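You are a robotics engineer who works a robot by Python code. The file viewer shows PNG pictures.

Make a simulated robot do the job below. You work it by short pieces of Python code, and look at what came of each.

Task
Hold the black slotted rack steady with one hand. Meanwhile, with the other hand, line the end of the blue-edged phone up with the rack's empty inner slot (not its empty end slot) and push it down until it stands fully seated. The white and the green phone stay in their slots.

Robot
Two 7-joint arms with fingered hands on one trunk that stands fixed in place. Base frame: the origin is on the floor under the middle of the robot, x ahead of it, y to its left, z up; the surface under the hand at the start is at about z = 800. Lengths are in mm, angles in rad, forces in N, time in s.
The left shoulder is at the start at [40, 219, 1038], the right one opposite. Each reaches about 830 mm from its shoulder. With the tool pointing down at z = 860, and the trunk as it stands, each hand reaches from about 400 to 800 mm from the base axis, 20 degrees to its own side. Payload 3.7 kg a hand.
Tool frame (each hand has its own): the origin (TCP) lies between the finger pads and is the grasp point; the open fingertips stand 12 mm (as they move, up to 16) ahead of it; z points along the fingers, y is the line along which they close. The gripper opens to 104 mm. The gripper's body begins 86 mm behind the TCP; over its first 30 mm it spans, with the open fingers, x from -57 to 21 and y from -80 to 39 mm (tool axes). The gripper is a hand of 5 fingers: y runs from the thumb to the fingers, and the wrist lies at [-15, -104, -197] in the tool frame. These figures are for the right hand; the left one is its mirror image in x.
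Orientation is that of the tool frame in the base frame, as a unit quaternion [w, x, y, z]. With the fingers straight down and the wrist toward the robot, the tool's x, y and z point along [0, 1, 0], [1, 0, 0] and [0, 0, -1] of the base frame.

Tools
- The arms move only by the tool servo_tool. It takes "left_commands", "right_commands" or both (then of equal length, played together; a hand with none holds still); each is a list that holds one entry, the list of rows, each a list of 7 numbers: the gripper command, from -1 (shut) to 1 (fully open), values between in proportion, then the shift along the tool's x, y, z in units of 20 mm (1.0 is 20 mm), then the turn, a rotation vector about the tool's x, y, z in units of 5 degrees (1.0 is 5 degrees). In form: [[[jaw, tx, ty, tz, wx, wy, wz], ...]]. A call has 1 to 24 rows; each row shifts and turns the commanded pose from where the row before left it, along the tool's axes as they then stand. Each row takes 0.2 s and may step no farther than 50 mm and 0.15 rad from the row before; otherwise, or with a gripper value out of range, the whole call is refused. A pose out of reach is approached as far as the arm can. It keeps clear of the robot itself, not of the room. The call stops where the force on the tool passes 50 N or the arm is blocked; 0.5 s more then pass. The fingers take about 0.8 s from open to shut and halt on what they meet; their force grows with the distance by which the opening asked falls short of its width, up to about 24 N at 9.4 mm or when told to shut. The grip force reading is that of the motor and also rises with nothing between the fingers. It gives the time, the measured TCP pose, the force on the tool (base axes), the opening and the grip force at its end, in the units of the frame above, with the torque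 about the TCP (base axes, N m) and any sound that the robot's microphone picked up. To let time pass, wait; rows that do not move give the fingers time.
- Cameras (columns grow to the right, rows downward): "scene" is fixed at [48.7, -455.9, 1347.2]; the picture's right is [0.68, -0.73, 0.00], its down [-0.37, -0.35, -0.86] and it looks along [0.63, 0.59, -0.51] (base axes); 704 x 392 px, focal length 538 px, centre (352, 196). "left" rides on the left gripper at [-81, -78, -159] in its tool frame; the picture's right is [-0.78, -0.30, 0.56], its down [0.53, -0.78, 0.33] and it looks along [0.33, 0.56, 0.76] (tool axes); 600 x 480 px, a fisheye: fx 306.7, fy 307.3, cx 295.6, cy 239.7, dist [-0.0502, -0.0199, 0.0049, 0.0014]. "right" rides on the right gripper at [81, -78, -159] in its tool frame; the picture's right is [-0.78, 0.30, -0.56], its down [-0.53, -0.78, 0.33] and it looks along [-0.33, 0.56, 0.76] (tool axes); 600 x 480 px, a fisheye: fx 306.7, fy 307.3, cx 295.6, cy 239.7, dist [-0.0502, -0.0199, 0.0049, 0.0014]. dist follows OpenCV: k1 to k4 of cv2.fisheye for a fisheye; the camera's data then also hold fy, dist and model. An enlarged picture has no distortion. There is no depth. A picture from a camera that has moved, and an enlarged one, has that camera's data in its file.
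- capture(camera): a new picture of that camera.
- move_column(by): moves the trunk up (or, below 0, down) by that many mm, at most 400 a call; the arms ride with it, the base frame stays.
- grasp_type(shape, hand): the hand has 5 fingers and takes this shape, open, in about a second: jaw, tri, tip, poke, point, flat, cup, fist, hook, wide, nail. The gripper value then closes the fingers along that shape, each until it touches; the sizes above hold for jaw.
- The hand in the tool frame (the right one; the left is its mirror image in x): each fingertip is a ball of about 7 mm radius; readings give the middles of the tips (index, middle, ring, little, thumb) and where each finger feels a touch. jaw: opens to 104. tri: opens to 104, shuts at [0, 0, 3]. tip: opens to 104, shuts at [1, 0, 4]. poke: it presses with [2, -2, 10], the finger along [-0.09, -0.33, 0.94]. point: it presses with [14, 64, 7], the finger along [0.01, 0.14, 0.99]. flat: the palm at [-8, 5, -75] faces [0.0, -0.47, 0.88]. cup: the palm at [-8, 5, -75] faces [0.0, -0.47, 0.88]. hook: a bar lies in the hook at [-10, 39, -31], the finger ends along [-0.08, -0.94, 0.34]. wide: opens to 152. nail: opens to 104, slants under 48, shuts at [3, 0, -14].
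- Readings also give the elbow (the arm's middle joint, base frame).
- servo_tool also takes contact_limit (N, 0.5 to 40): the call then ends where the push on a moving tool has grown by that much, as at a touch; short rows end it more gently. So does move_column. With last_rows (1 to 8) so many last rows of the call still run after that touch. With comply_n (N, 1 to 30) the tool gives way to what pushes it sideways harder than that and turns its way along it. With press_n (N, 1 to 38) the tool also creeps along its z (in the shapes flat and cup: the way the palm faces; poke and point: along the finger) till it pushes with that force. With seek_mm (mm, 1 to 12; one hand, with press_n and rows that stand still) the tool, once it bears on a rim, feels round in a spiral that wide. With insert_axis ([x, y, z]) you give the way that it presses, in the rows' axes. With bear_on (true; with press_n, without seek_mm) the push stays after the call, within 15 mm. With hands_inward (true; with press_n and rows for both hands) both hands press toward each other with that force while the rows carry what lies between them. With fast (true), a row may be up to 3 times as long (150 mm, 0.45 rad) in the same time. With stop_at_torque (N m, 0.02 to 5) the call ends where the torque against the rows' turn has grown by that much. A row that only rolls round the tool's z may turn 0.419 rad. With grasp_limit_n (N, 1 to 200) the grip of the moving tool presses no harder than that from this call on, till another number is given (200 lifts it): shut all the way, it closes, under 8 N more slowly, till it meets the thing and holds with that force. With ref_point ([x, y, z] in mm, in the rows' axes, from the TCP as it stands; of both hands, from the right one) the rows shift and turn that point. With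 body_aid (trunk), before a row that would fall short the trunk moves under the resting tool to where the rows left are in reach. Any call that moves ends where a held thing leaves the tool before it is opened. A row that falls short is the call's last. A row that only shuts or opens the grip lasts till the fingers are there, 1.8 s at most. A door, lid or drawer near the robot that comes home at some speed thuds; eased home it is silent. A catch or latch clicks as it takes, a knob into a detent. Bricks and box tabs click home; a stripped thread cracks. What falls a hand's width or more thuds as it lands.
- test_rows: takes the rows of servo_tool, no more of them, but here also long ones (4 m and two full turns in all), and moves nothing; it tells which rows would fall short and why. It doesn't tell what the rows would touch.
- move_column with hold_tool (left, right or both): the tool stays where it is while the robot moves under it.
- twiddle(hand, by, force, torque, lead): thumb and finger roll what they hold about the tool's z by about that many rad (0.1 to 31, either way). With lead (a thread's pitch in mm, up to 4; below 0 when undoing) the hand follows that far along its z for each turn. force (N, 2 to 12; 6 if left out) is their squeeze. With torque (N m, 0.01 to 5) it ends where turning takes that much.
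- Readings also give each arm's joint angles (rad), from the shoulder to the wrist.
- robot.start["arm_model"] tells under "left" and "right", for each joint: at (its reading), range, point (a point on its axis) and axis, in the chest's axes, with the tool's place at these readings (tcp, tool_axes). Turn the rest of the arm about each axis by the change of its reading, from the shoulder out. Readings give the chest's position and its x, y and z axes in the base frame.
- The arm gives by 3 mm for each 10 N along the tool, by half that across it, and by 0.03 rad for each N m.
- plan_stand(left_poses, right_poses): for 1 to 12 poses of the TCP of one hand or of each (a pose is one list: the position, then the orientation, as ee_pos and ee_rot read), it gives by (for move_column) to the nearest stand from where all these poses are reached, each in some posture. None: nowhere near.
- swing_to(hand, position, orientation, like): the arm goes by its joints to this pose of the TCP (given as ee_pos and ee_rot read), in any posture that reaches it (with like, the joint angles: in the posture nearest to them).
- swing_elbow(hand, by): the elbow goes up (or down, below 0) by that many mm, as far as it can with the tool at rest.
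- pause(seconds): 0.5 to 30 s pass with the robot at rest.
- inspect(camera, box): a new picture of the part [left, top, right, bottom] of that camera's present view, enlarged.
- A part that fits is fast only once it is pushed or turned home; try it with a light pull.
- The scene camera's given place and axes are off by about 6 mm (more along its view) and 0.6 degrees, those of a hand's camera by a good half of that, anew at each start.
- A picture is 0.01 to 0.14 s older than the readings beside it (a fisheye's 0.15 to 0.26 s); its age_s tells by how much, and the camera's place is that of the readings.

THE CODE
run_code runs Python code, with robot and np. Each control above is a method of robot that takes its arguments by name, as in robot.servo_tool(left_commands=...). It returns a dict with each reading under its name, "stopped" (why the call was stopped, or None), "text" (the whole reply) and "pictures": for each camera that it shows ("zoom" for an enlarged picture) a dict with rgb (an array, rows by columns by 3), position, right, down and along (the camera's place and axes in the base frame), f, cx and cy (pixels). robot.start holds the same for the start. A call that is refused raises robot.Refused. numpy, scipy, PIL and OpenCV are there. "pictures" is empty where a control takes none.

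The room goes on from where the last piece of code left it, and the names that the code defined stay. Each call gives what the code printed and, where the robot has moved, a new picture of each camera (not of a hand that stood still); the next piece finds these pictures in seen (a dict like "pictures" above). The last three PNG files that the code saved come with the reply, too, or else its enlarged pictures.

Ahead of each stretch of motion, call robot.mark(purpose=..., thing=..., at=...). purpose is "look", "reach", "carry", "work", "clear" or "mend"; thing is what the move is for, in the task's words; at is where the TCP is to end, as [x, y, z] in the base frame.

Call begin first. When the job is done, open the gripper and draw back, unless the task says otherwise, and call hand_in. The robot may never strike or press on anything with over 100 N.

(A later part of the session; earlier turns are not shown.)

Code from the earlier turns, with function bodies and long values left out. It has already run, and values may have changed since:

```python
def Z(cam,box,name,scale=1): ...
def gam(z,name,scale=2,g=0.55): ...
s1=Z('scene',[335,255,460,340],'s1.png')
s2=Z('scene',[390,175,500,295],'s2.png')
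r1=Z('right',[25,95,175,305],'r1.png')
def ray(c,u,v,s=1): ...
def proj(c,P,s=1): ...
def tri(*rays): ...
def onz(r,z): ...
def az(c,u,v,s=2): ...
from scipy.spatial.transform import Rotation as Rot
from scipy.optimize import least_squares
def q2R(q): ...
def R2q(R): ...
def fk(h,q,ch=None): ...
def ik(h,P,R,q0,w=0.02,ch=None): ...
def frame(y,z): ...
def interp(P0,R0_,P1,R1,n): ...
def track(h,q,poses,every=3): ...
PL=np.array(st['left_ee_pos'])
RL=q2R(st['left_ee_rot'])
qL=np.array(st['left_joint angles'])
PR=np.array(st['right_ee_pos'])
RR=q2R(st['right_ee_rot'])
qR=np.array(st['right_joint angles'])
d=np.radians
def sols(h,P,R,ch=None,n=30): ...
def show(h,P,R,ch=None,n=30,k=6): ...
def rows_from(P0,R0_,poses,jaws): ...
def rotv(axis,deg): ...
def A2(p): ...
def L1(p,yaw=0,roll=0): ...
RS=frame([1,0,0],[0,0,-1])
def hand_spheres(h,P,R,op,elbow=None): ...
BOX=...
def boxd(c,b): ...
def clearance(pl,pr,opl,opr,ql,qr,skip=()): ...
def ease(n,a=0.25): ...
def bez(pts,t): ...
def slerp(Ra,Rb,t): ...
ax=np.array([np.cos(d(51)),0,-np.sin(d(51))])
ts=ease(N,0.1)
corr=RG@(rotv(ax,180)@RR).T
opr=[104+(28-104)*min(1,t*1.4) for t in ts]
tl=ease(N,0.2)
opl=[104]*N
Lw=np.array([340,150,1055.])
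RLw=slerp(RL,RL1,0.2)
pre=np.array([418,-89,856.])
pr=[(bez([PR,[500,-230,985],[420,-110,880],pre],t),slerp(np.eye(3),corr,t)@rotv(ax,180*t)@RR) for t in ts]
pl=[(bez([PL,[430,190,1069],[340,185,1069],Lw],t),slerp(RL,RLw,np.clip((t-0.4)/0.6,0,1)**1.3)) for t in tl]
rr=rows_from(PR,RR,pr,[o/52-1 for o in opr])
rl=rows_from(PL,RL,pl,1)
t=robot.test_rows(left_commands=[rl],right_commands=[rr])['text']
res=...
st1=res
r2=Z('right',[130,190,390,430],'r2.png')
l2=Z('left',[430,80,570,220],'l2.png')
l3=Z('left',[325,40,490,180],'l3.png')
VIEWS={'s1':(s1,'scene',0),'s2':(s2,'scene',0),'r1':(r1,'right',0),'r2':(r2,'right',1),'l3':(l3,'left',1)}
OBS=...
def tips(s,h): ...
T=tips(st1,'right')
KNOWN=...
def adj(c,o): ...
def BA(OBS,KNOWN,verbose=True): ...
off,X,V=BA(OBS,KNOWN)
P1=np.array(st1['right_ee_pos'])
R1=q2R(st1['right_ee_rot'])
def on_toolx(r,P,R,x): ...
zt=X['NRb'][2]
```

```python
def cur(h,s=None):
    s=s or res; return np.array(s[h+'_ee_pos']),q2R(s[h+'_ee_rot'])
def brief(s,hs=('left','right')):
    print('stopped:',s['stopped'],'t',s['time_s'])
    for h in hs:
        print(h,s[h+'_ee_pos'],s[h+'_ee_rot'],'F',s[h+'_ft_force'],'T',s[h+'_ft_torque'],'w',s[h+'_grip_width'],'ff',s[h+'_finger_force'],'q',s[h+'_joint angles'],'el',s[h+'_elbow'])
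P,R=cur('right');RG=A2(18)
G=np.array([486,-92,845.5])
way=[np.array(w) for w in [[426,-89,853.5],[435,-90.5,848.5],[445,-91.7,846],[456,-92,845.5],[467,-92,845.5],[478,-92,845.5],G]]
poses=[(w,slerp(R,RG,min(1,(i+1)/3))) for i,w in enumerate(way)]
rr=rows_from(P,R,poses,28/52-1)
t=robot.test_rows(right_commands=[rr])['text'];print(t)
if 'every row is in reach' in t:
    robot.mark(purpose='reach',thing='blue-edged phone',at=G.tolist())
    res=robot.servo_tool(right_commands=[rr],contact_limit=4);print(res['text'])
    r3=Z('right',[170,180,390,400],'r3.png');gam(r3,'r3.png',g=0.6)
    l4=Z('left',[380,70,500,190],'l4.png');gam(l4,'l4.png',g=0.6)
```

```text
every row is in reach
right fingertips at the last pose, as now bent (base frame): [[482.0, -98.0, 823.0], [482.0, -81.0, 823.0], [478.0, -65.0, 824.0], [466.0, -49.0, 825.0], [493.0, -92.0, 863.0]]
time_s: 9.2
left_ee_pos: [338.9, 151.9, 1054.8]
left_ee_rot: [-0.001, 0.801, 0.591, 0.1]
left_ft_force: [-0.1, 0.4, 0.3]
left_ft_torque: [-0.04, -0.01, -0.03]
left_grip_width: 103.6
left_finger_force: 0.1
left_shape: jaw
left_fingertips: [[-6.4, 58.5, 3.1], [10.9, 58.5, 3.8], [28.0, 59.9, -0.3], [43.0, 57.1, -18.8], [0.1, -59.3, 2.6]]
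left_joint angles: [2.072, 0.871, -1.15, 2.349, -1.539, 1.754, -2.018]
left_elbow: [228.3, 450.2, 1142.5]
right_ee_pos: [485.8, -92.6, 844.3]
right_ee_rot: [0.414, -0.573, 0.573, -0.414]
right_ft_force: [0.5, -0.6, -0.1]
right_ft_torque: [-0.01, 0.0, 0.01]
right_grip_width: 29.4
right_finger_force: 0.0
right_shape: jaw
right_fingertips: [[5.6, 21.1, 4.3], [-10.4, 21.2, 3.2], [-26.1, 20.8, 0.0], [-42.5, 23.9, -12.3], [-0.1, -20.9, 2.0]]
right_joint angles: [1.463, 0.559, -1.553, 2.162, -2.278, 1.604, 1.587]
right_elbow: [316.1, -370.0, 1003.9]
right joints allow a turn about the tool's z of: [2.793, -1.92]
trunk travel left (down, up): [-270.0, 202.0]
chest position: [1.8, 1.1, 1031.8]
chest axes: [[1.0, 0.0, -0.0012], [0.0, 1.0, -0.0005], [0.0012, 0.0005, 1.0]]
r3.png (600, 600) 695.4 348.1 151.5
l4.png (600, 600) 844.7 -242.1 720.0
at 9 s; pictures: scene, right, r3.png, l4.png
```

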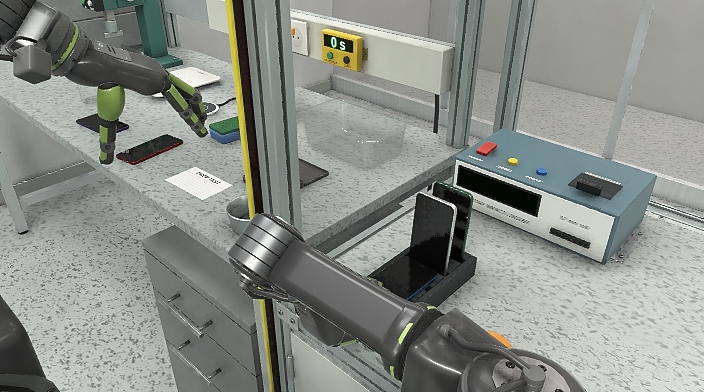

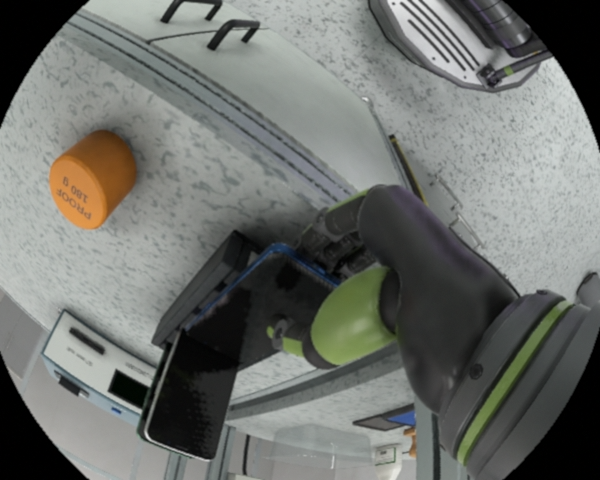

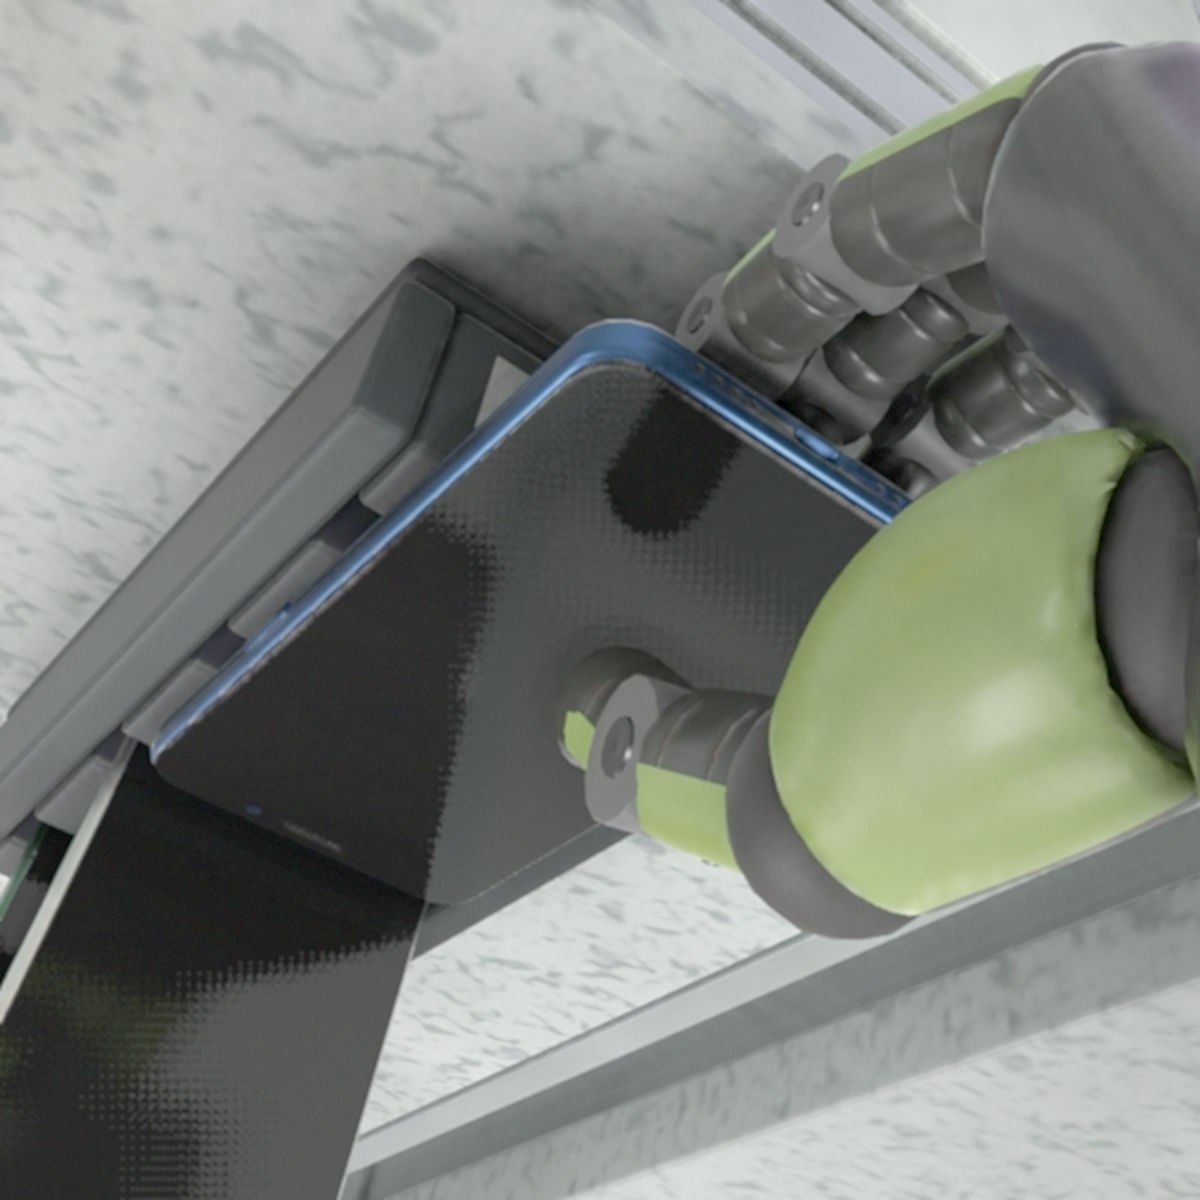

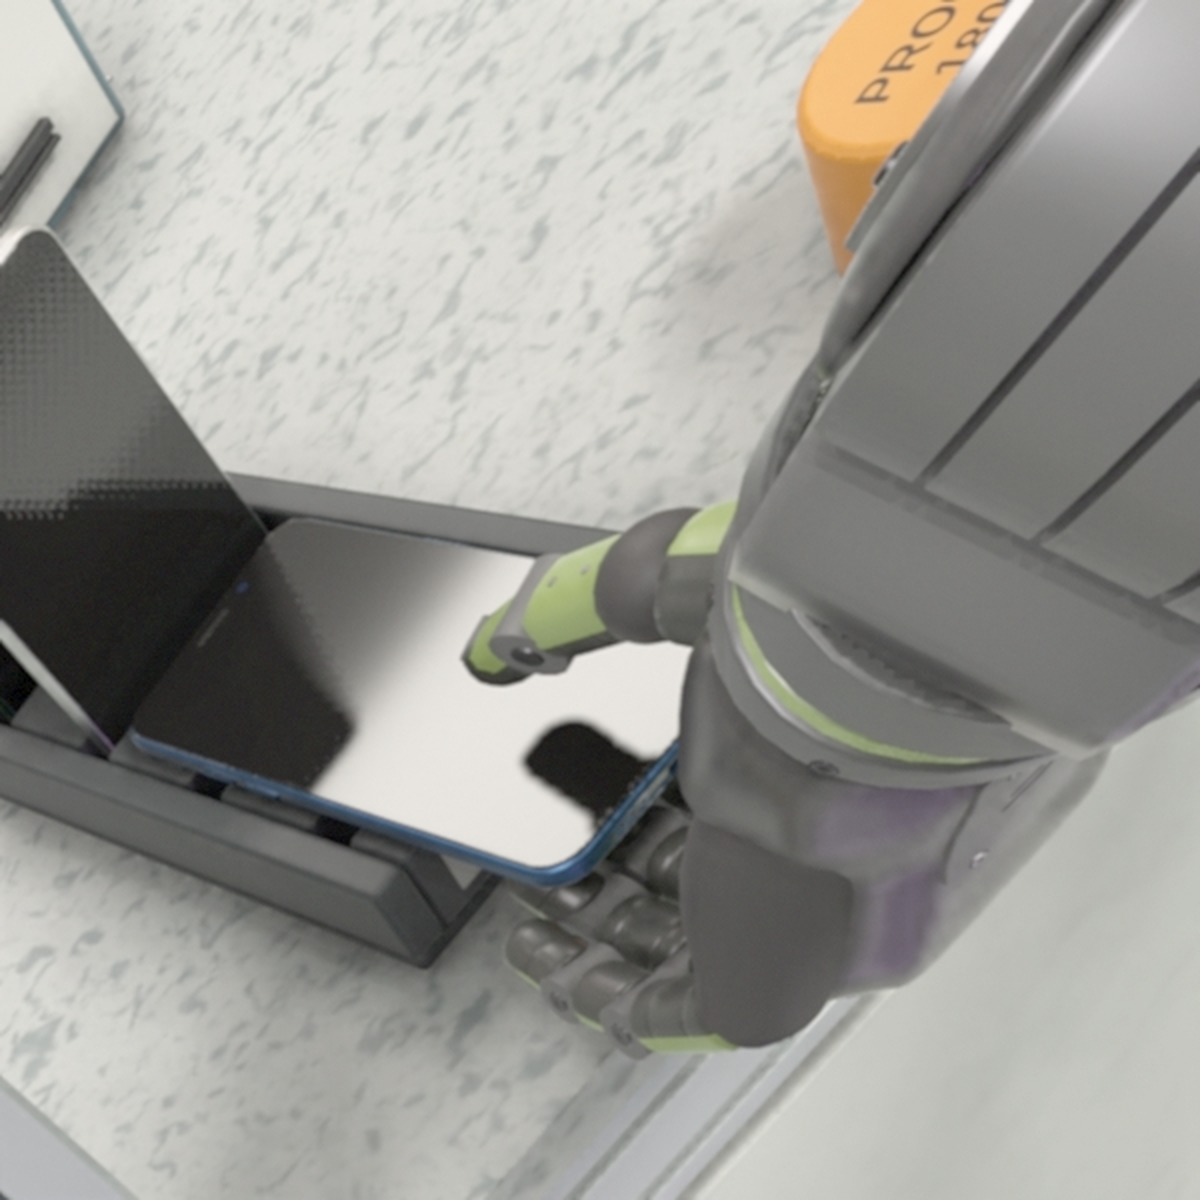

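```python
st2=res
robot.mark(purpose='reach',thing='blue-edged phone',at=[486,-92.6,844.3])
res=robot.servo_tool(right_commands=[[[-0.7,0,0,0,0,0,0],[-0.88,0,0,0,0,0,0],[-1,0,0,0,0,0,0]]]);print(res['text'])
r4=Z('right',[170,180,390,400],'r4.png');gam(r4,'r4.png',g=0.6)
l5=Z('left',[380,70,500,190],'l5.png');gam(l5,'l5.png',g=0.6)
```

```text
time_s: 10.9
left_ee_pos: [338.8, 151.3, 1055.7]
left_ee_rot: [-0.001, 0.801, 0.591, 0.1]
left_ft_force: [0.2, -0.7, -0.1]
left_mean force: [-0.07, 0.08, 0.02]
left_ft_torque: [-0.01, 0.01, 0.01]
left_grip_width: 103.6
left_finger_force: 0.0
left_shape: jaw
left_fingertips: [[-6.4, 58.5, 3.1], [10.9, 58.5, 3.8], [28.0, 59.9, -0.3], [43.0, 57.1, -18.8], [0.1, -59.3, 2.6]]
left_joint angles: [2.07, 0.871, -1.15, 2.349, -1.539, 1.754, -2.018]
left_elbow: [228.3, 450.2, 1142.5]
right_ee_pos: [484.9, -91.0, 843.0]
right_ee_rot: [0.413, -0.572, 0.573, -0.416]
right_ft_force: [-0.6, 0.3, 0.5]
right_mean force: [-0.08, 0.25, 0.01]
right_ft_torque: [-0.05, -0.07, -0.02]
right_grip_width: 10.5
right_finger_force: 23.9
right_shape: jaw
right_fingertips: [[6.4, 11.4, 2.3], [-10.1, 10.7, 2.4], [-27.4, 10.5, 0.4], [-42.3, 10.1, -12.1], [2.1, -7.1, 0.1]]
right_touch: [[6.9, 7.2, 2.3], [-11.1, 5.8, 1.9], [-27.7, 6.0, -1.0], -, [0.7, -2.4, 1.9]]
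right_joint angles: [1.463, 0.557, -1.553, 2.162, -2.279, 1.606, 1.588]
right_elbow: [316.1, -370.0, 1003.9]
right joints allow a turn about the tool's z of: [2.793, -1.92]
trunk travel left (down, up): [-270.0, 202.0]
chest position: [1.7, 1.2, 1031.8]
chest axes: [[1.0, 0.0, -0.001], [0.0, 1.0, -0.0005], [0.001, 0.0005, 1.0]]
r4.png (600, 600) 695.4 348.1 151.5
l5.png (600, 600) 844.7 -242.1 720.0
at 11 s; pictures: scene, right, r4.png, l5.png
```

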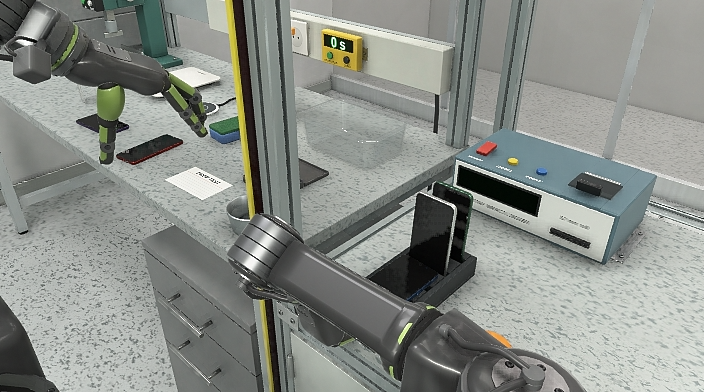

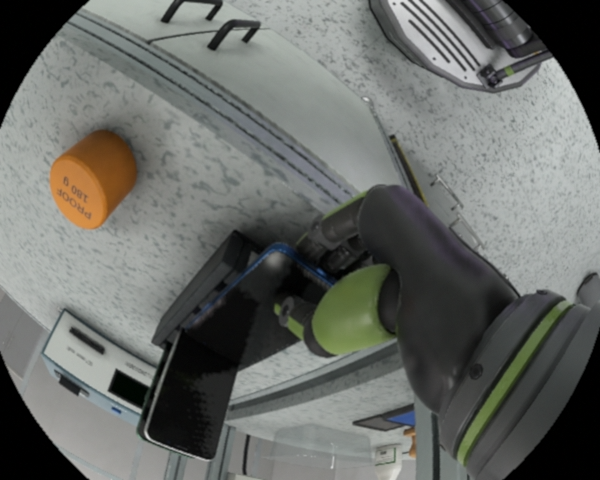

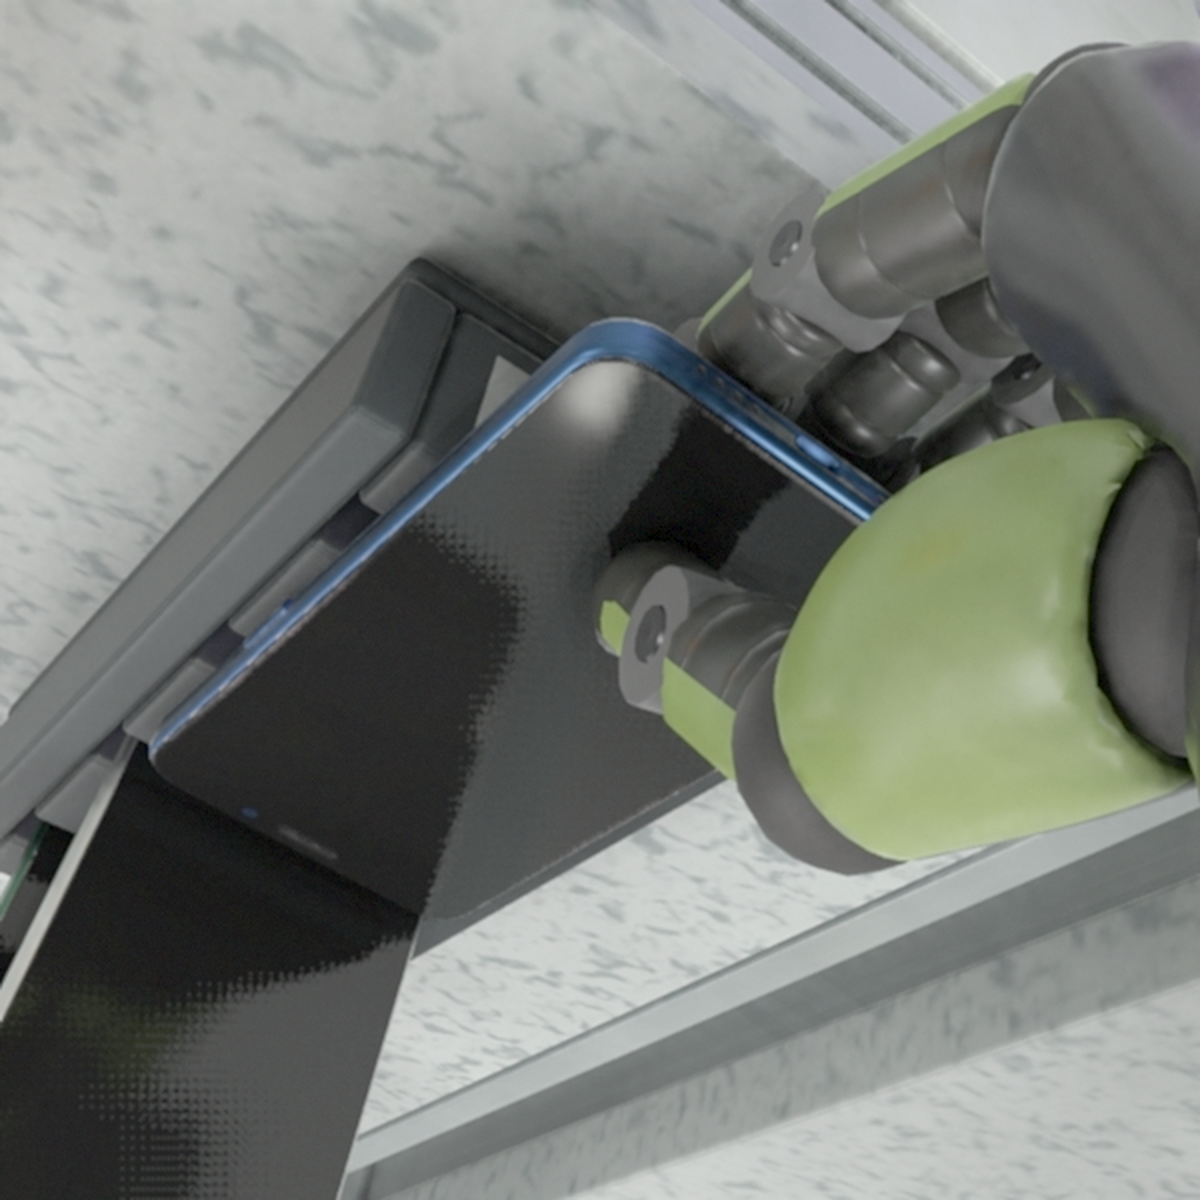

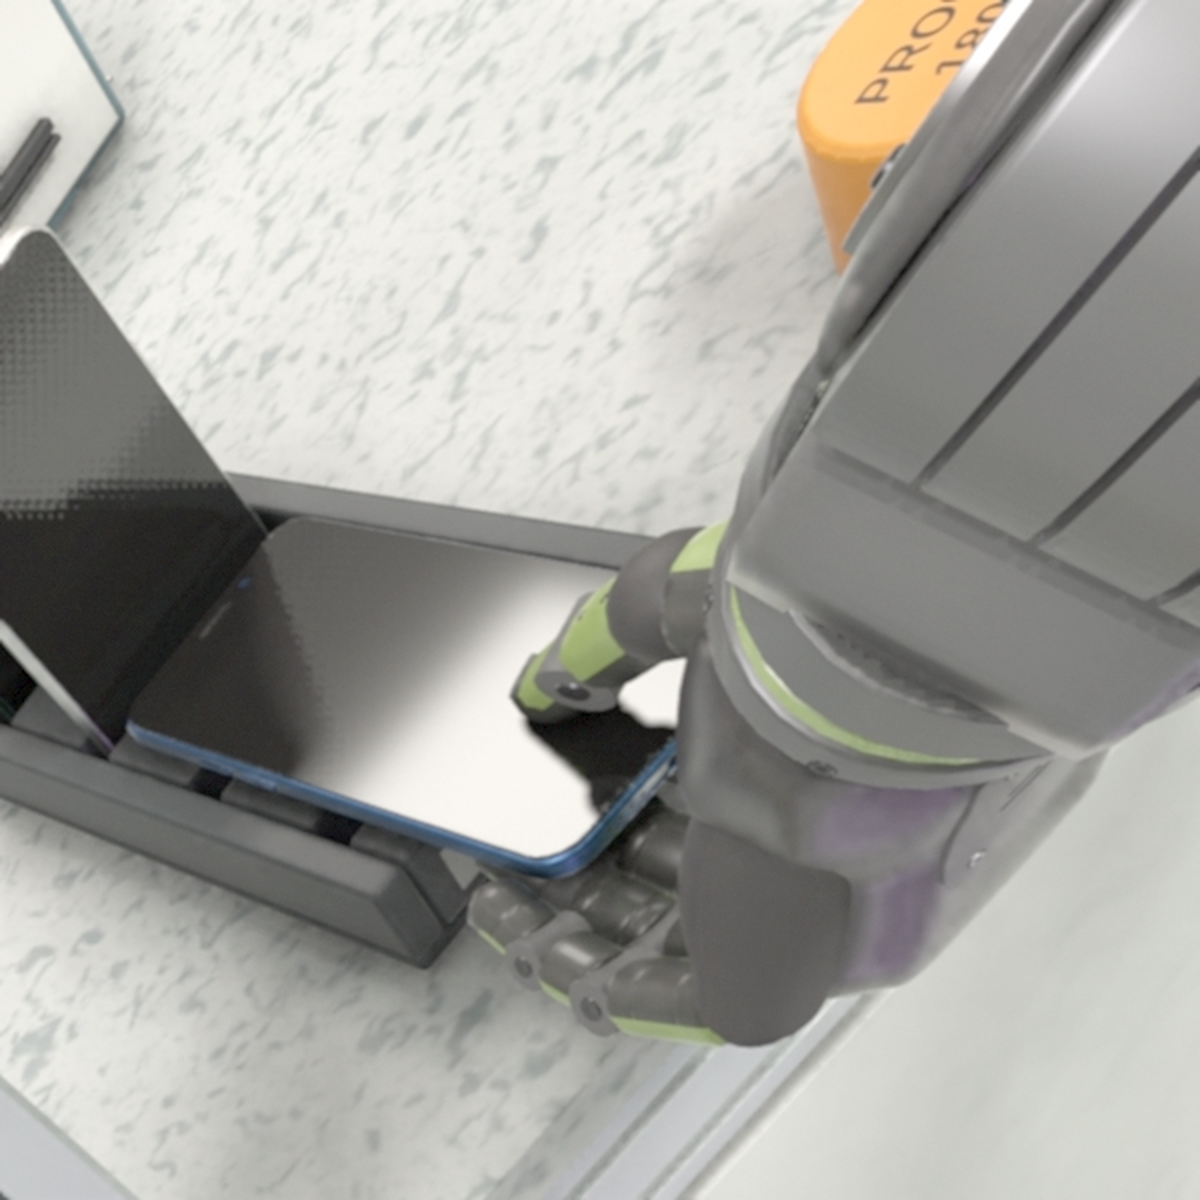

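```python
st3=res
P,R=cur('right');P=(P+np.array(st2['right_ee_pos']))/2
E=np.array([484,-95,930.]);RE=A2(30)
tt=ease(10,0.3)
poses=[(P+(E-P)*t,slerp(R,RE,np.clip((t-0.35)/0.65,0,1))) for t in tt]
rr=rows_from(P,R,poses,-1)
t=robot.test_rows(right_commands=[rr])['text'];print(t)
if 'every row is in reach' in t:
    robot.mark(purpose='carry',thing='blue-edged phone',at=E.tolist())
    res=robot.servo_tool(right_commands=[rr]);print(res['text'])
    r5=Z('right',[130,150,390,410],'r5.png');gam(r5,'r5.png',g=0.6)
    l6=Z('left',[340,30,500,190],'l6.png');gam(l6,'l6.png',g=0.6)
    s3=Z('scene',[330,200,490,340],'s3.png');gam(s3,'s3.png',g=0.55)
```

```text
every row is in reach
right fingertips at the last pose, as now bent (base frame): [[480.0, -102.0, 919.0], [480.0, -84.0, 920.0], [479.0, -67.0, 921.0], [467.0, -53.0, 928.0], [486.0, -97.0, 936.0]]
time_s: 13.2
left_ee_pos: [338.8, 151.2, 1055.7]
left_ee_rot: [-0.001, 0.801, 0.591, 0.1]
left_ft_force: [0.4, 0.5, -0.8]
left_ft_torque: [0.01, 0.0, -0.03]
left_grip_width: 103.6
left_finger_force: 0.0
left_shape: jaw
left_fingertips: [[-6.4, 58.5, 3.1], [10.9, 58.5, 3.8], [28.0, 59.9, -0.3], [43.0, 57.1, -18.8], [0.1, -59.3, 2.6]]
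left_joint angles: [2.08, 0.867, -1.145, 2.335, -1.531, 1.761, -2.025]
left_elbow: [226.9, 449.4, 1142.3]
right_ee_pos: [482.7, -94.6, 930.6]
right_ee_rot: [-0.355, 0.613, -0.612, 0.352]
right_ft_force: [0.0, -0.3, -1.7]
right_ft_torque: [-0.02, 0.07, 0.01]
right_grip_width: 5.9
right_finger_force: 24.1
right_shape: jaw
right_fingertips: [[6.6, 10.3, 3.6], [-11.4, 9.2, 3.0], [-26.9, 6.9, 0.0], [-42.1, 8.2, -12.2], [2.9, -7.6, 1.0]]
right_touch: [[6.3, 5.7, 3.6], [-11.5, 4.0, 3.1], [-26.9, 1.4, -0.4], -, [1.5, -3.8, 1.4]]
right_joint angles: [1.66, 0.539, -1.351, 2.005, -1.792, 1.724, 1.415]
right_elbow: [322.9, -364.7, 1056.6]
right joints allow a turn about the tool's z of: [2.269, -2.967]
trunk travel left (down, up): [-270.0, 202.0]
chest position: [1.9, 0.2, 1026.1]
chest axes: [[1.0, 0.0, -0.0013], [0.0, 1.0, -0.0004], [0.0013, 0.0004, 1.0]]
r5.png (600, 600) 547.9 397.7 190.1
l6.png (600, 600) 596.3 -85.0 697.9
s3.png (704, 392) 1507.8 189.6 -11.2
at 13 s; pictures: scene, right, r5.png, l6.png, s3.png
```

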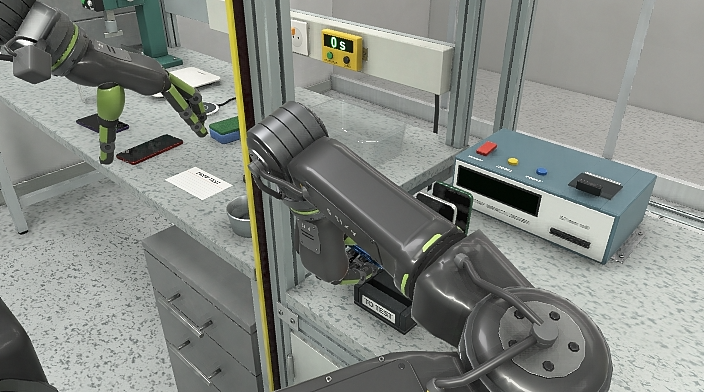

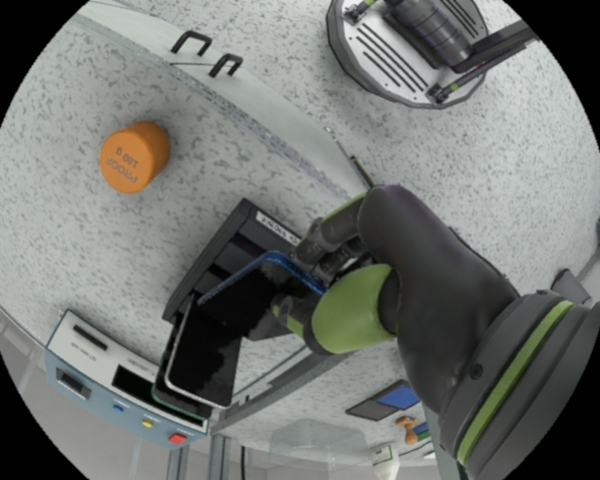

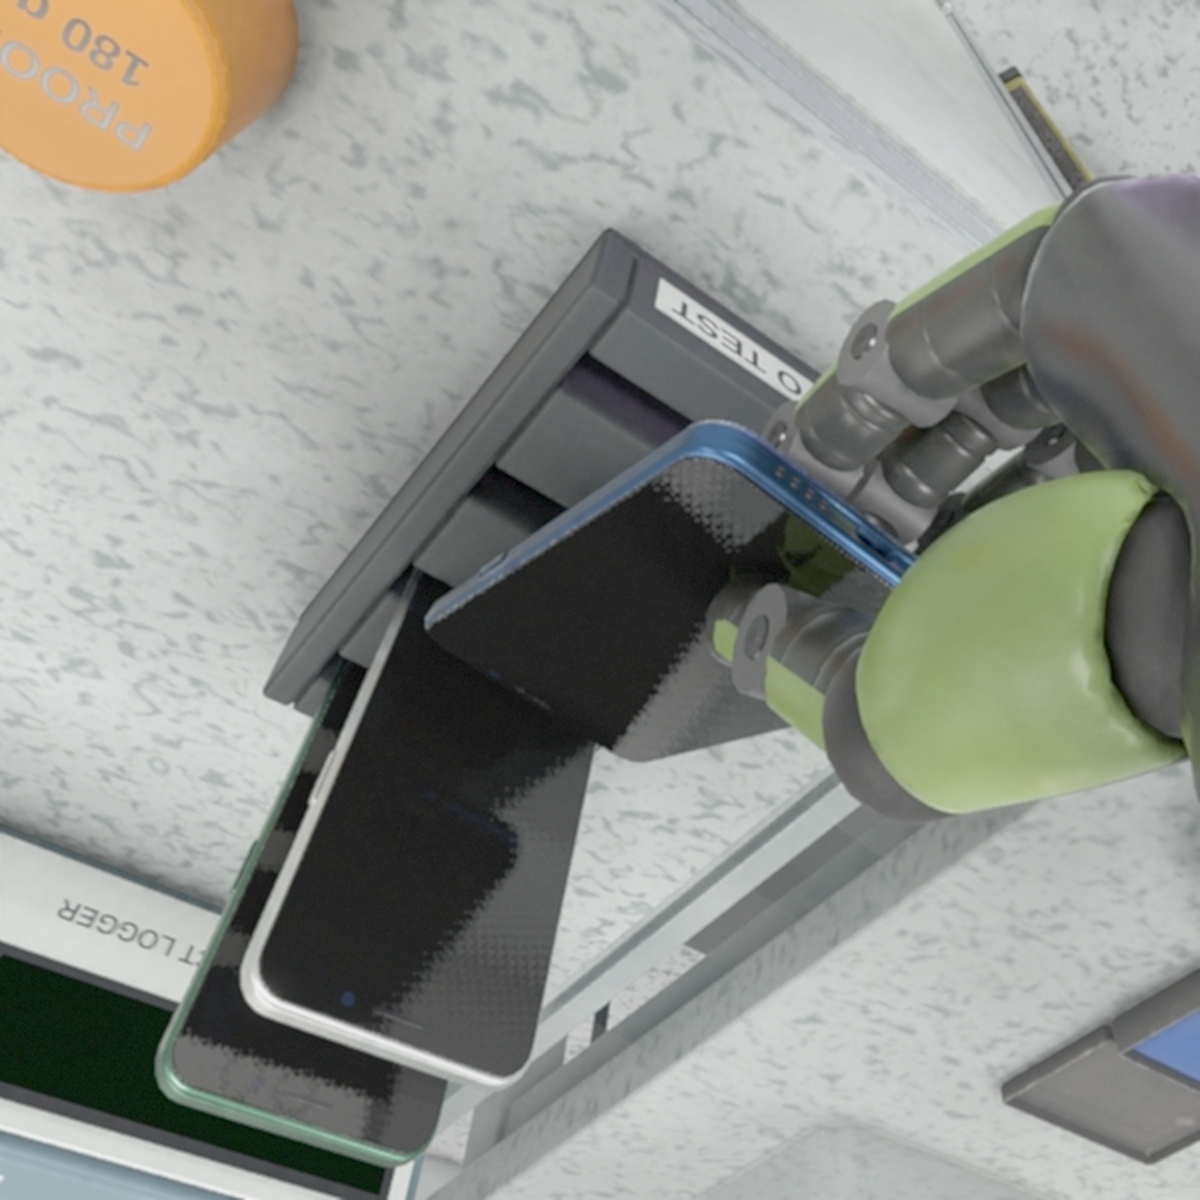

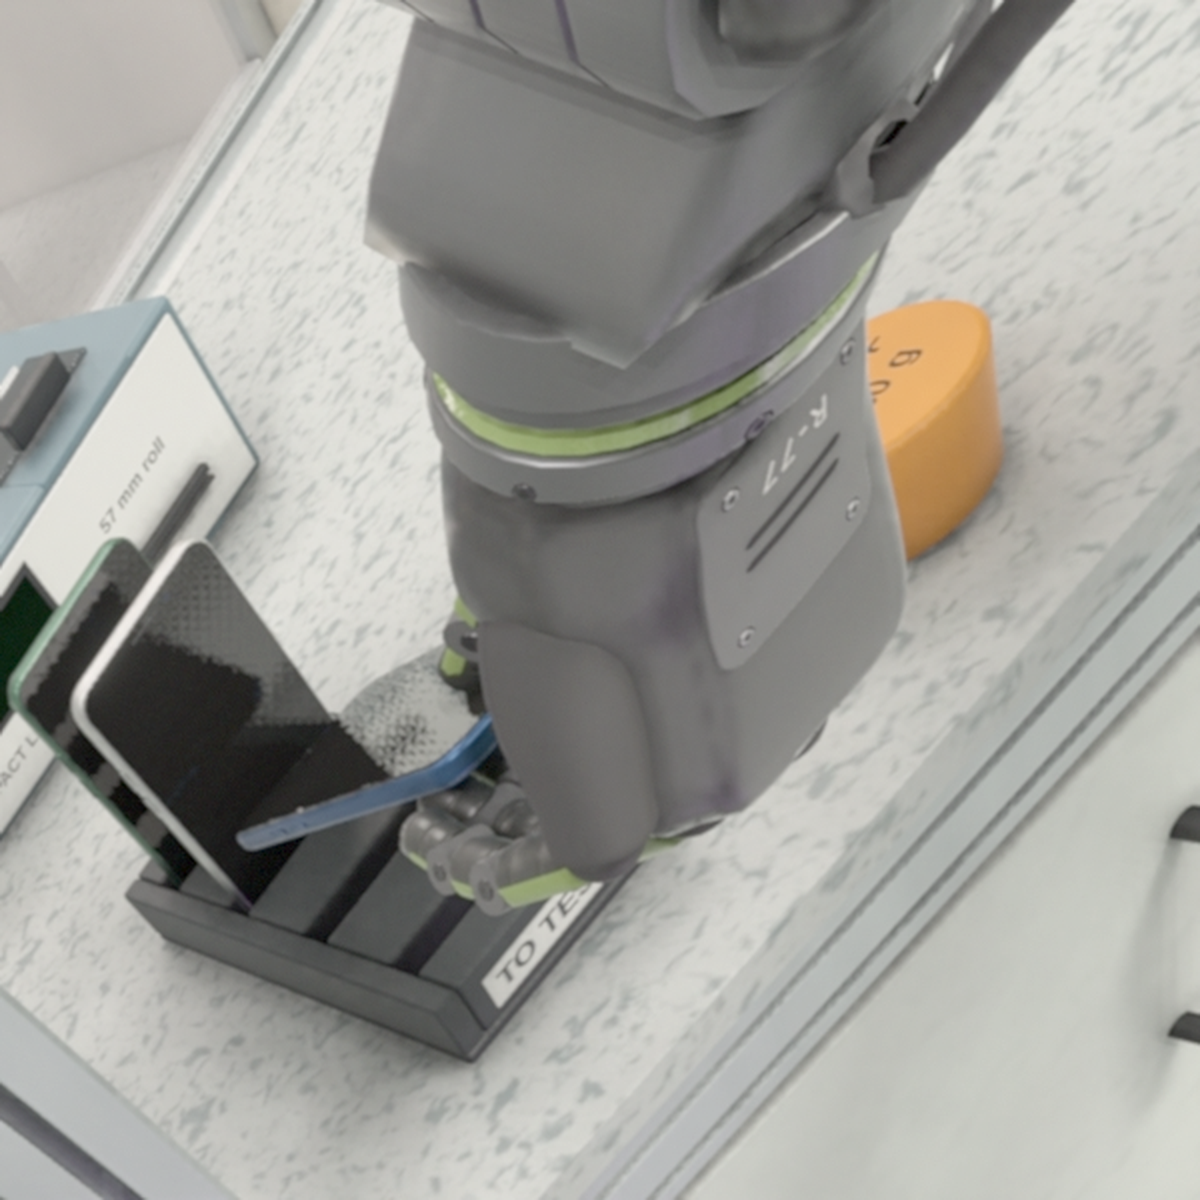

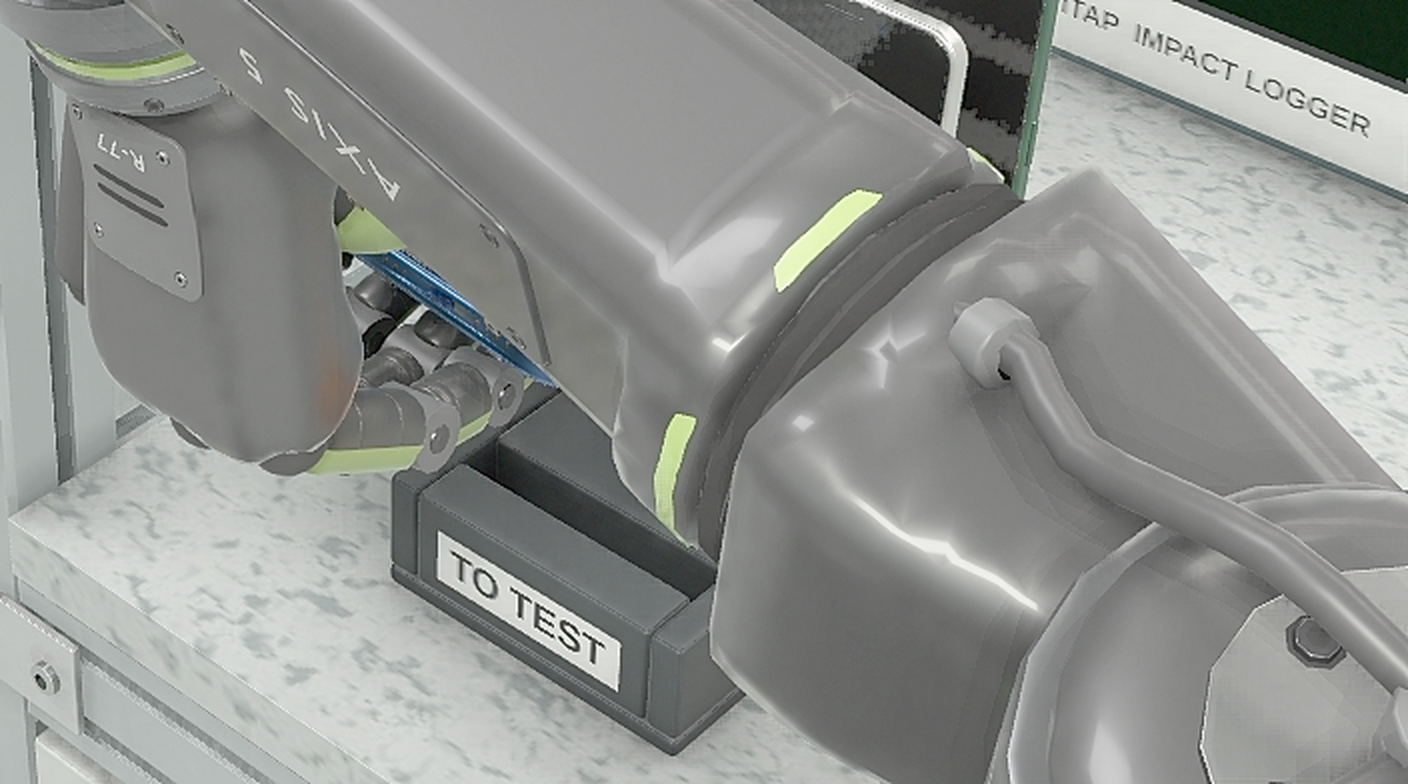

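```python
st4=res
VIEWS.update({'r3':(r3,'right',2),'r5':(r5,'right',4),'l6':(l6,'left',4),'s3':(s3,'scene',0)})
OBS+=[('labTL','s3',438,531),('labTL','l6',482,982),('labBL','s3',437,579),('labBL','l6',497,1007),
('labTR','s3',621,643),('labTR','r5',654,310),('labTR','s1',682,548),
('labBR','s3',619,691),('labBR','r5',661,279),('labBR','r3',497,355),('labBR','r2',518,339),('labBR','s1',678,632),
('wdot','r5',348,998),('bdot','r3',254,810),('port','r3',816,441),
('NRb','r3',420,259),('NRb','r5',611,229),('NRb','s3',675,754),('NLb','l6',472,1060),
('wfarR','r5',587,352),('wfarR','s1',795,480),('wfarR','r3',357,496),('wfarR','s3',692,598),
('d1farR','r5',494,466),('d1farR','s1',972,340),('d1farR','r3',228,627),
('d2farR','r5',412,566),('d2farR','s1',1135,205),('d2farR','r3',122,728),
('wfarL','l6',418,972),('wfarL','s3',464,464),('FRt','r5',264,692)]
off,X,V=BA(OBS,KNOWN)
zt=np.mean([X['wfarR'][2],X['d1farR'][2],X['d2farR'][2]]);print('top',zt)
for v,pts in {'r5':[(587,352),(557,385),(494,466),(468,497),(412,566),(520,484),(565,508),(500,515),(530,535)],'l6':[(418,972),(396,963),(328,940),(305,933),(250,913),(360,897),(385,865)],'s1':[(795,480),(845,437),(972,340),(1020,295),(1135,205),(1185,162),(1288,80)]}.items():
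    print(v,[onz(ray(V[v],*p,2),zt)[:2] for p in pts])
```

```text
scene [ 2.8 -0.1  9.3] [-0.02, 0.11, -0.05]
right [-0.1  0.4 -0.2] [-0.23, 0.24, 0.13]
left [-0.3 -1.6  0.5] [-0.01, 0.02, -0.03]
FRt [ 678.1 -138.3  836.1] [('s2', 2), ('r1', 2), ('r2', 0), ('r5', 5)]
NLb [499.7 -45.1 805.3] [('r2', 2), ('l3', 3), ('l6', 0)]
NLt [500.3 -44.6 836.8] [('s1', 1), ('r1', 1), ('l3', 4)]
NRb [ 501.  -138.1  802.5] [('s1', 3), ('r1', 2), ('r2', 2), ('r3', 4), ('r5', 2), ('s3', 2)]
NRt [ 500.9 -138.9  836.4] [('s1', 3), ('r1', 5), ('r2', 4), ('l3', 2)]
bdot [ 593.  -103.8  846. ] [('s1', 1), ('r1', 2), ('r2', 0), ('l3', 2), ('r3', 2)]
d1farR [ 561.5 -128.4  835.8] [('r5', 2), ('s1', 3), ('r3', 2)]
d2farR [ 605.2 -128.5  835.9] [('r5', 2), ('s1', 1), ('r3', 1)]
labBL [499.3 -61.6 813.7] [('s3', 1), ('l6', 1)]
labBR [ 499.7 -121.3  813.3] [('s3', 1), ('r5', 1), ('r3', 1), ('r2', 2), ('s1', 1)]
labTL [499.  -61.8 829.9] [('s3', 0), ('l6', 0)]
labTR [ 500.9 -120.4  828.4] [('s3', 2), ('r5', 1), ('s1', 1)]
port [458.4 -90.9 840.4] [('s1', 0), ('r2', 5), ('l3', 0), ('r3', 2)]
wdot [ 617.2 -104.1  944.3] [('r2', 1), ('s2', 2), ('r1', 2), ('r5', 1)]
wfarL [516.5 -55.1 837.6] [('l6', 1), ('s3', 0)]
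wfarR [ 517.2 -128.5  836.2] [('r5', 1), ('s1', 2), ('r3', 1), ('s3', 2)]
[1, 1, 7, 2, 3, 9, 5]
top 835.9483911961639
r5 [array([ 517.7, -128.6]), array([ 530.5, -129.2]), array([ 562. , -128.5]), array([ 575.1, -128.6]), array([ 605.7, -128.5]), array([ 562.8, -120. ]), array([ 562.2, -106. ]), array([ 575.1, -118.7]), array([ 576. , -108.5])]
l6 [array([518.1, -55.8]), array([528.5, -56.3]), array([561.7, -56.1]), array([573.5, -55.8]), array([605.1, -56.2]), array([562.3, -74.2]), array([562.2, -87.6])]
s1 [array([ 517.2, -128.2]), array([ 529.8, -127.9]), array([ 560.8, -128.8]), array([ 574.5, -127.9]), array([ 605. , -128.4]), array([ 619.6, -128.1]), array([ 649.3, -128.4])]
at 13 s; pictures: none, as the robot has not moved
```

```python
# phone frame: x across, y = into the back (screen at -y), z along toward the earpiece end; origin at the port end's middle
print('flat outline',[onz(ray(V['s1'],*p,2),845) for p in [(300,330),(700,42),(850,40),(1040,140),(1040,215),(600,560)]])
print('r3 right edge',[onz(ray(V['r3'],*p,2),841) for p in [(540,378),(360,552),(190,718)]])
print('l3 left edge',[onz(ray(V['l3'],*p,2),841) for p in [(380,873),(520,918),(640,962)]])
Lp,Wp,Tp=141.,68.,8.
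DOT=np.array([12.5,-4.3,134.6])
def lineres(c,A,B,uv):
    a=proj(c,A,2);b=proj(c,B,2);n=np.array([-(b-a)[1],(b-a)[0]]);n/=np.linalg.norm(n);return (np.array(uv)-a)@n
P4,R4=cur('right',st4)
def f(x):
    Rp=R4@Rot.from_rotvec(x[3:]).as_matrix();Pp=P4+R4@x[:3];W=lambda p:Pp+Rp@np.array(p,float)
    r=list(proj(V['r5'],W(DOT),2)-[494,675])+list(proj(V['r5'],W([0,0,0]),2)-[878,547])
    for uv in [(650,468),(560,525),(450,603)]: r.append(lineres(V['r5'],W([Wp/2,0,10]),W([Wp/2,0,130]),uv))
    for uv in [(270,834),(340,810),(420,783)]: r.append(lineres(V['l6'],W([-Wp/2,0,10]),W([-Wp/2,0,130]),uv))
    for uv in [(660,758),(780,730)]: r.append(lineres(V['r5'],W([-Wp/2,-3,10]),W([-Wp/2,-3,130]),uv))
    r+=list((x[:3]-[0,0,-27])/2)
    return np.array(r)
s=least_squares(f,[0,0,-27,0,0,0]);print(s.x[:3],np.degrees(s.x[3:]),s.fun)
Pin,Rin=s.x[:3],Rot.from_rotvec(s.x[3:]).as_matrix()
print('far end in tool',Pin+Rin@[0,0,Lp],'world',P4+R4@(Pin+Rin@[0,0,Lp]))
```

```text
flat outline [array([484. , -58.7, 845. ]), array([581.3, -58. , 845. ]), array([598.6, -75.7, 845. ]), array([ 598.4, -113.8,  845. ]), array([ 583. , -124.8,  845. ]), array([ 476.7, -123.9,  845. ])]
r3 right edge [array([ 474. , -124.2,  841. ]), array([ 521.9, -123.8,  841. ]), array([ 582.8, -123.2,  841. ])]
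l3 left edge [array([583.3, -60.2, 841. ]), array([521.2, -60.5, 841. ]), array([475.9, -59.3, 841. ])]
[  0.5   0.7 -26. ] [ 2.3 -0.8  3.2] [-0.5  1.6  0.8  0.6 -1.6  1.2 -2.3  2.2  0.9 -1.   0.6 -0.   0.3  0.3
  0.5]
far end in tool [ -1.2  -4.9 114.9] world [584.7 -92.9 877.4]
at 13 s; pictures: none, as the robot has not moved
```

```python
Wp=67.
P,R=cur('right');Pl,Rl=cur('left')
tipL=Pin+Rin@[0,0,Lp]
Rf=RS@Rin.T
F0=P+R@tipL;F1=np.array([567,-92,868.])
rv=Rot.from_matrix(Rf@R.T).as_rotvec();ang=np.linalg.norm(rv);axr=rv/ang
if axr[2]<0: axr=-axr;ang=2*np.pi-ang
print(axr,np.degrees(ang))
N=24;ts=ease(N,0.1)
pr=[]
for t in ts:
    Rt=rotv(axr,np.degrees(ang)*t)@R
    Ft=bez([F0,[545,-85,895],[545,-85,890],F1],t)
    pr.append((Ft-Rt@tipL,Rt))
RL1=L1(39,0,1)
HOLD=np.array([524,-92,822.]);PRE=HOLD-70*RL1[:,2]
tl=ease(N,0.15)
pl=[(bez([Pl,[335,40,1050],[380,-85,960],PRE],t),slerp(Rl,RL1,np.clip(t*1.05,0,1))) for t in tl]
ql,qr=clearance(pl,pr,[104]*N,[8]*N,np.array(res['left_joint angles']),np.array(res['right_joint angles']),skip=('blue',))
def phone_pts(P,R):
    return [P+R@(Pin+Rin@np.array([a*Wp/2,b*4,c])) for a in(-1,0,1) for b in(-1,1) for c in(0,70,105,Lp)]
for k in ['white','rack']: print(k,[round(min(boxd(p,BOX[k]) for p in phone_pts(*q))) for q in pr])
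print('phone-left',[round(min(np.linalg.norm(p-c)-r for p in phone_pts(*q) for c,r,n in hand_spheres('left',*l,104))) for q,l in zip(pr,pl)])
print('L post',[min((round(boxd(c,BOX['post'])-r)) for c,r,n in hand_spheres('left',*l,104)) for l in pl])
for i in range(2,N,3): print(pr[i][0],'wrist',pr[i][0]+pr[i][1]@[-15,-104,-197],'| L',pl[i][0],pl[i][0]+pl[i][1]@[15,-104,-197])
rr=rows_from(P,R,pr,-1);rl=rows_from(Pl,Rl,pl,1)
print(max(np.linalg.norm(r[4:])*d(5) for r in rr),max(np.linalg.norm(r[1:4])*20 for r in rl))
print(robot.test_rows(left_commands=[rl],right_commands=[rr])['text'])
```

```text
[-0.5 -0.   0.9] 182.34368970487495
{('L', 'post'): (24, 'finger', 6), ('L', 'side'): (64, 'finger', 7), ('L', 'table'): (51, 'finger', 23), ('L', 'rack'): (34, 'finger', 23), ('L', 'proof'): (57, 'finger', 23), ('R', 'post'): (40, 'cam', 23), ('R', 'side'): (45, 'cam', 23), ('R', 'white'): (33, 'finger', 23), 'LR': (52, 'finger/palm', 14)}
white [21, 21, 22, 22, 22, 22, 23, 23, 23, 23, 23, 23, 23, 24, 25, 26, 27, 28, 29, 31, 32, 34, 35, 35]
rack [41, 43, 42, 42, 41, 40, 39, 38, 38, 37, 36, 36, 36, 35, 35, 35, 35, 35, 36, 36, 36, 35, 35, 35]
phone-left [220, 216, 210, 199, 189, 178, 167, 155, 143, 131, 120, 110, 103, 95, 88, 82, 76, 71, 71, 73, 74, 75, 75, 75]
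L post [34, 32, 29, 27, 26, 25, 24, 24, 34, 49, 65, 82, 86, 79, 73, 68, 65, 64, 64, 67, 71, 67, 62, 59]
[ 475.1 -109.7  935.7] wrist [ 352.   -97.6 1121.6] | L [ 338.7  127.2 1053.2] [ 208.   152.7 1232.4]
[ 474.6 -130.1  946. ] wrist [ 346.2 -123.5 1128.5] | L [ 343.    79.1 1041.2] [ 203.2  113.5 1211.9]
[ 485.2 -144.1  958.3] wrist [ 354. -145. 1139.] | L [ 353.2   32.7 1021. ] [ 206.8   78.1 1183.3]
[ 503.2 -148.8  970.9] wrist [ 372.2 -158.1 1151.4] | L [369.2  -9.6 994. ] [ 218.8   48.3 1148.5]
[ 524.5 -143.3  981.4] wrist [ 396.6 -160.1 1163.7] | L [390.9 -45.6 961.5] [ 239.5   25.9 1109.3]
[ 544.7 -128.6  987.5] wrist [ 422.4 -150.7 1173. ] | L [418.2 -72.9 925.1] [ 268.7   12.6 1067.2]
[ 560.5 -107.6  987.3] wrist [ 445.1 -131.8 1176.9] | L [451.1 -89.4 886.1] [ 306.4   10.  1024.1]
[567.4 -92.2 983. ] wrist [ 456.7 -115.8 1175.5] | L [469.6 -92.8 866. ] [ 325.9    8.8 1003.5]
0.14465898889022563 18.044351199352597
every row is in reach
left fingertips at the last pose, as now bent (base frame): [[468.0, -151.0, 858.0], [479.0, -152.0, 870.0], [487.0, -154.0, 886.0], [481.0, -151.0, 910.0], [471.0, -34.0, 865.0]]
right fingertips at the last pose, as now bent (base frame): [[577.0, -85.0, 981.0], [577.0, -103.0, 980.0], [576.0, -119.0, 983.0], [577.0, -134.0, 995.0], [559.0, -91.0, 982.0]]
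at 13 s; pictures: scene
```

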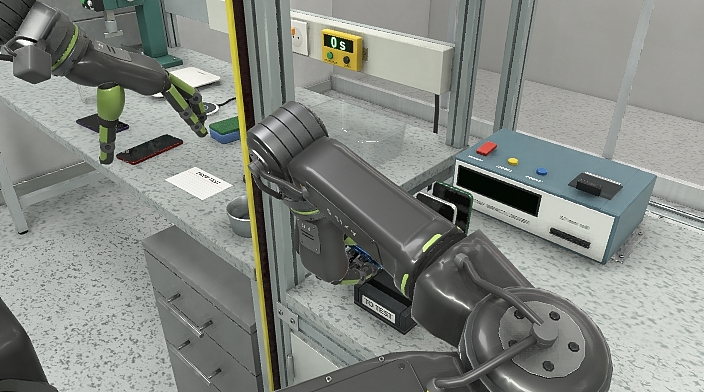

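```python
robot.mark(purpose='carry',thing='blue-edged phone',at=pr[-1][0].tolist())
res=robot.servo_tool(left_commands=[rl],right_commands=[rr]);print(res['text'])
st5=res
```

```text
time_s: 19.0
left_ee_pos: [470.1, -93.5, 865.5]
left_ee_rot: [-0.005, 0.903, -0.005, 0.429]
left_ft_force: [0.2, 0.8, 0.7]
left_ft_torque: [-0.03, 0.05, 0.02]
left_grip_width: 103.6
left_finger_force: 0.0
left_shape: jaw
left_fingertips: [[-6.4, 58.5, 3.1], [10.9, 58.5, 3.8], [28.0, 59.9, -0.3], [43.0, 57.1, -18.8], [0.1, -59.3, 2.6]]
left_joint angles: [1.819, 0.278, -1.897, 2.039, -2.609, 0.866, -2.705]
left_elbow: [341.9, 288.3, 1096.7]
right_ee_pos: [567.9, -93.0, 982.0]
right_ee_rot: [0.008, 0.689, 0.725, 0.022]
right_ft_force: [0.6, -0.2, -1.9]
right_ft_torque: [-0.03, 0.01, 0.0]
right_grip_width: 6.4
right_finger_force: 24.4
right_shape: jaw
right_fingertips: [[3.8, 10.6, 3.0], [-10.1, 8.6, 3.9], [-28.1, 8.5, 0.0], [-42.1, 8.2, -12.2], [0.1, -7.2, 1.2]]
right_touch: [[5.4, 5.7, 3.1], [-9.4, 4.5, 3.3], [-27.1, 2.5, 0.1], -, [-0.3, -3.0, 1.9]]
right_joint angles: [1.894, 0.539, -1.539, 1.616, -1.873, 1.389, -2.079]
right_elbow: [307.9, -363.5, 1119.4]
left joints allow a turn about the tool's z of: [0.524, -0.175]
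right joints allow a turn about the tool's z of: [1.92, -0.698]
trunk travel left (down, up): [-265.0, 207.0]
chest position: [2.9, -1.5, 1029.1]
chest axes: [[1.0, 0.0, -0.0023], [0.0, 1.0, 0.0006], [0.0023, -0.0006, 1.0]]
at 19 s; pictures: scene, right, left
```

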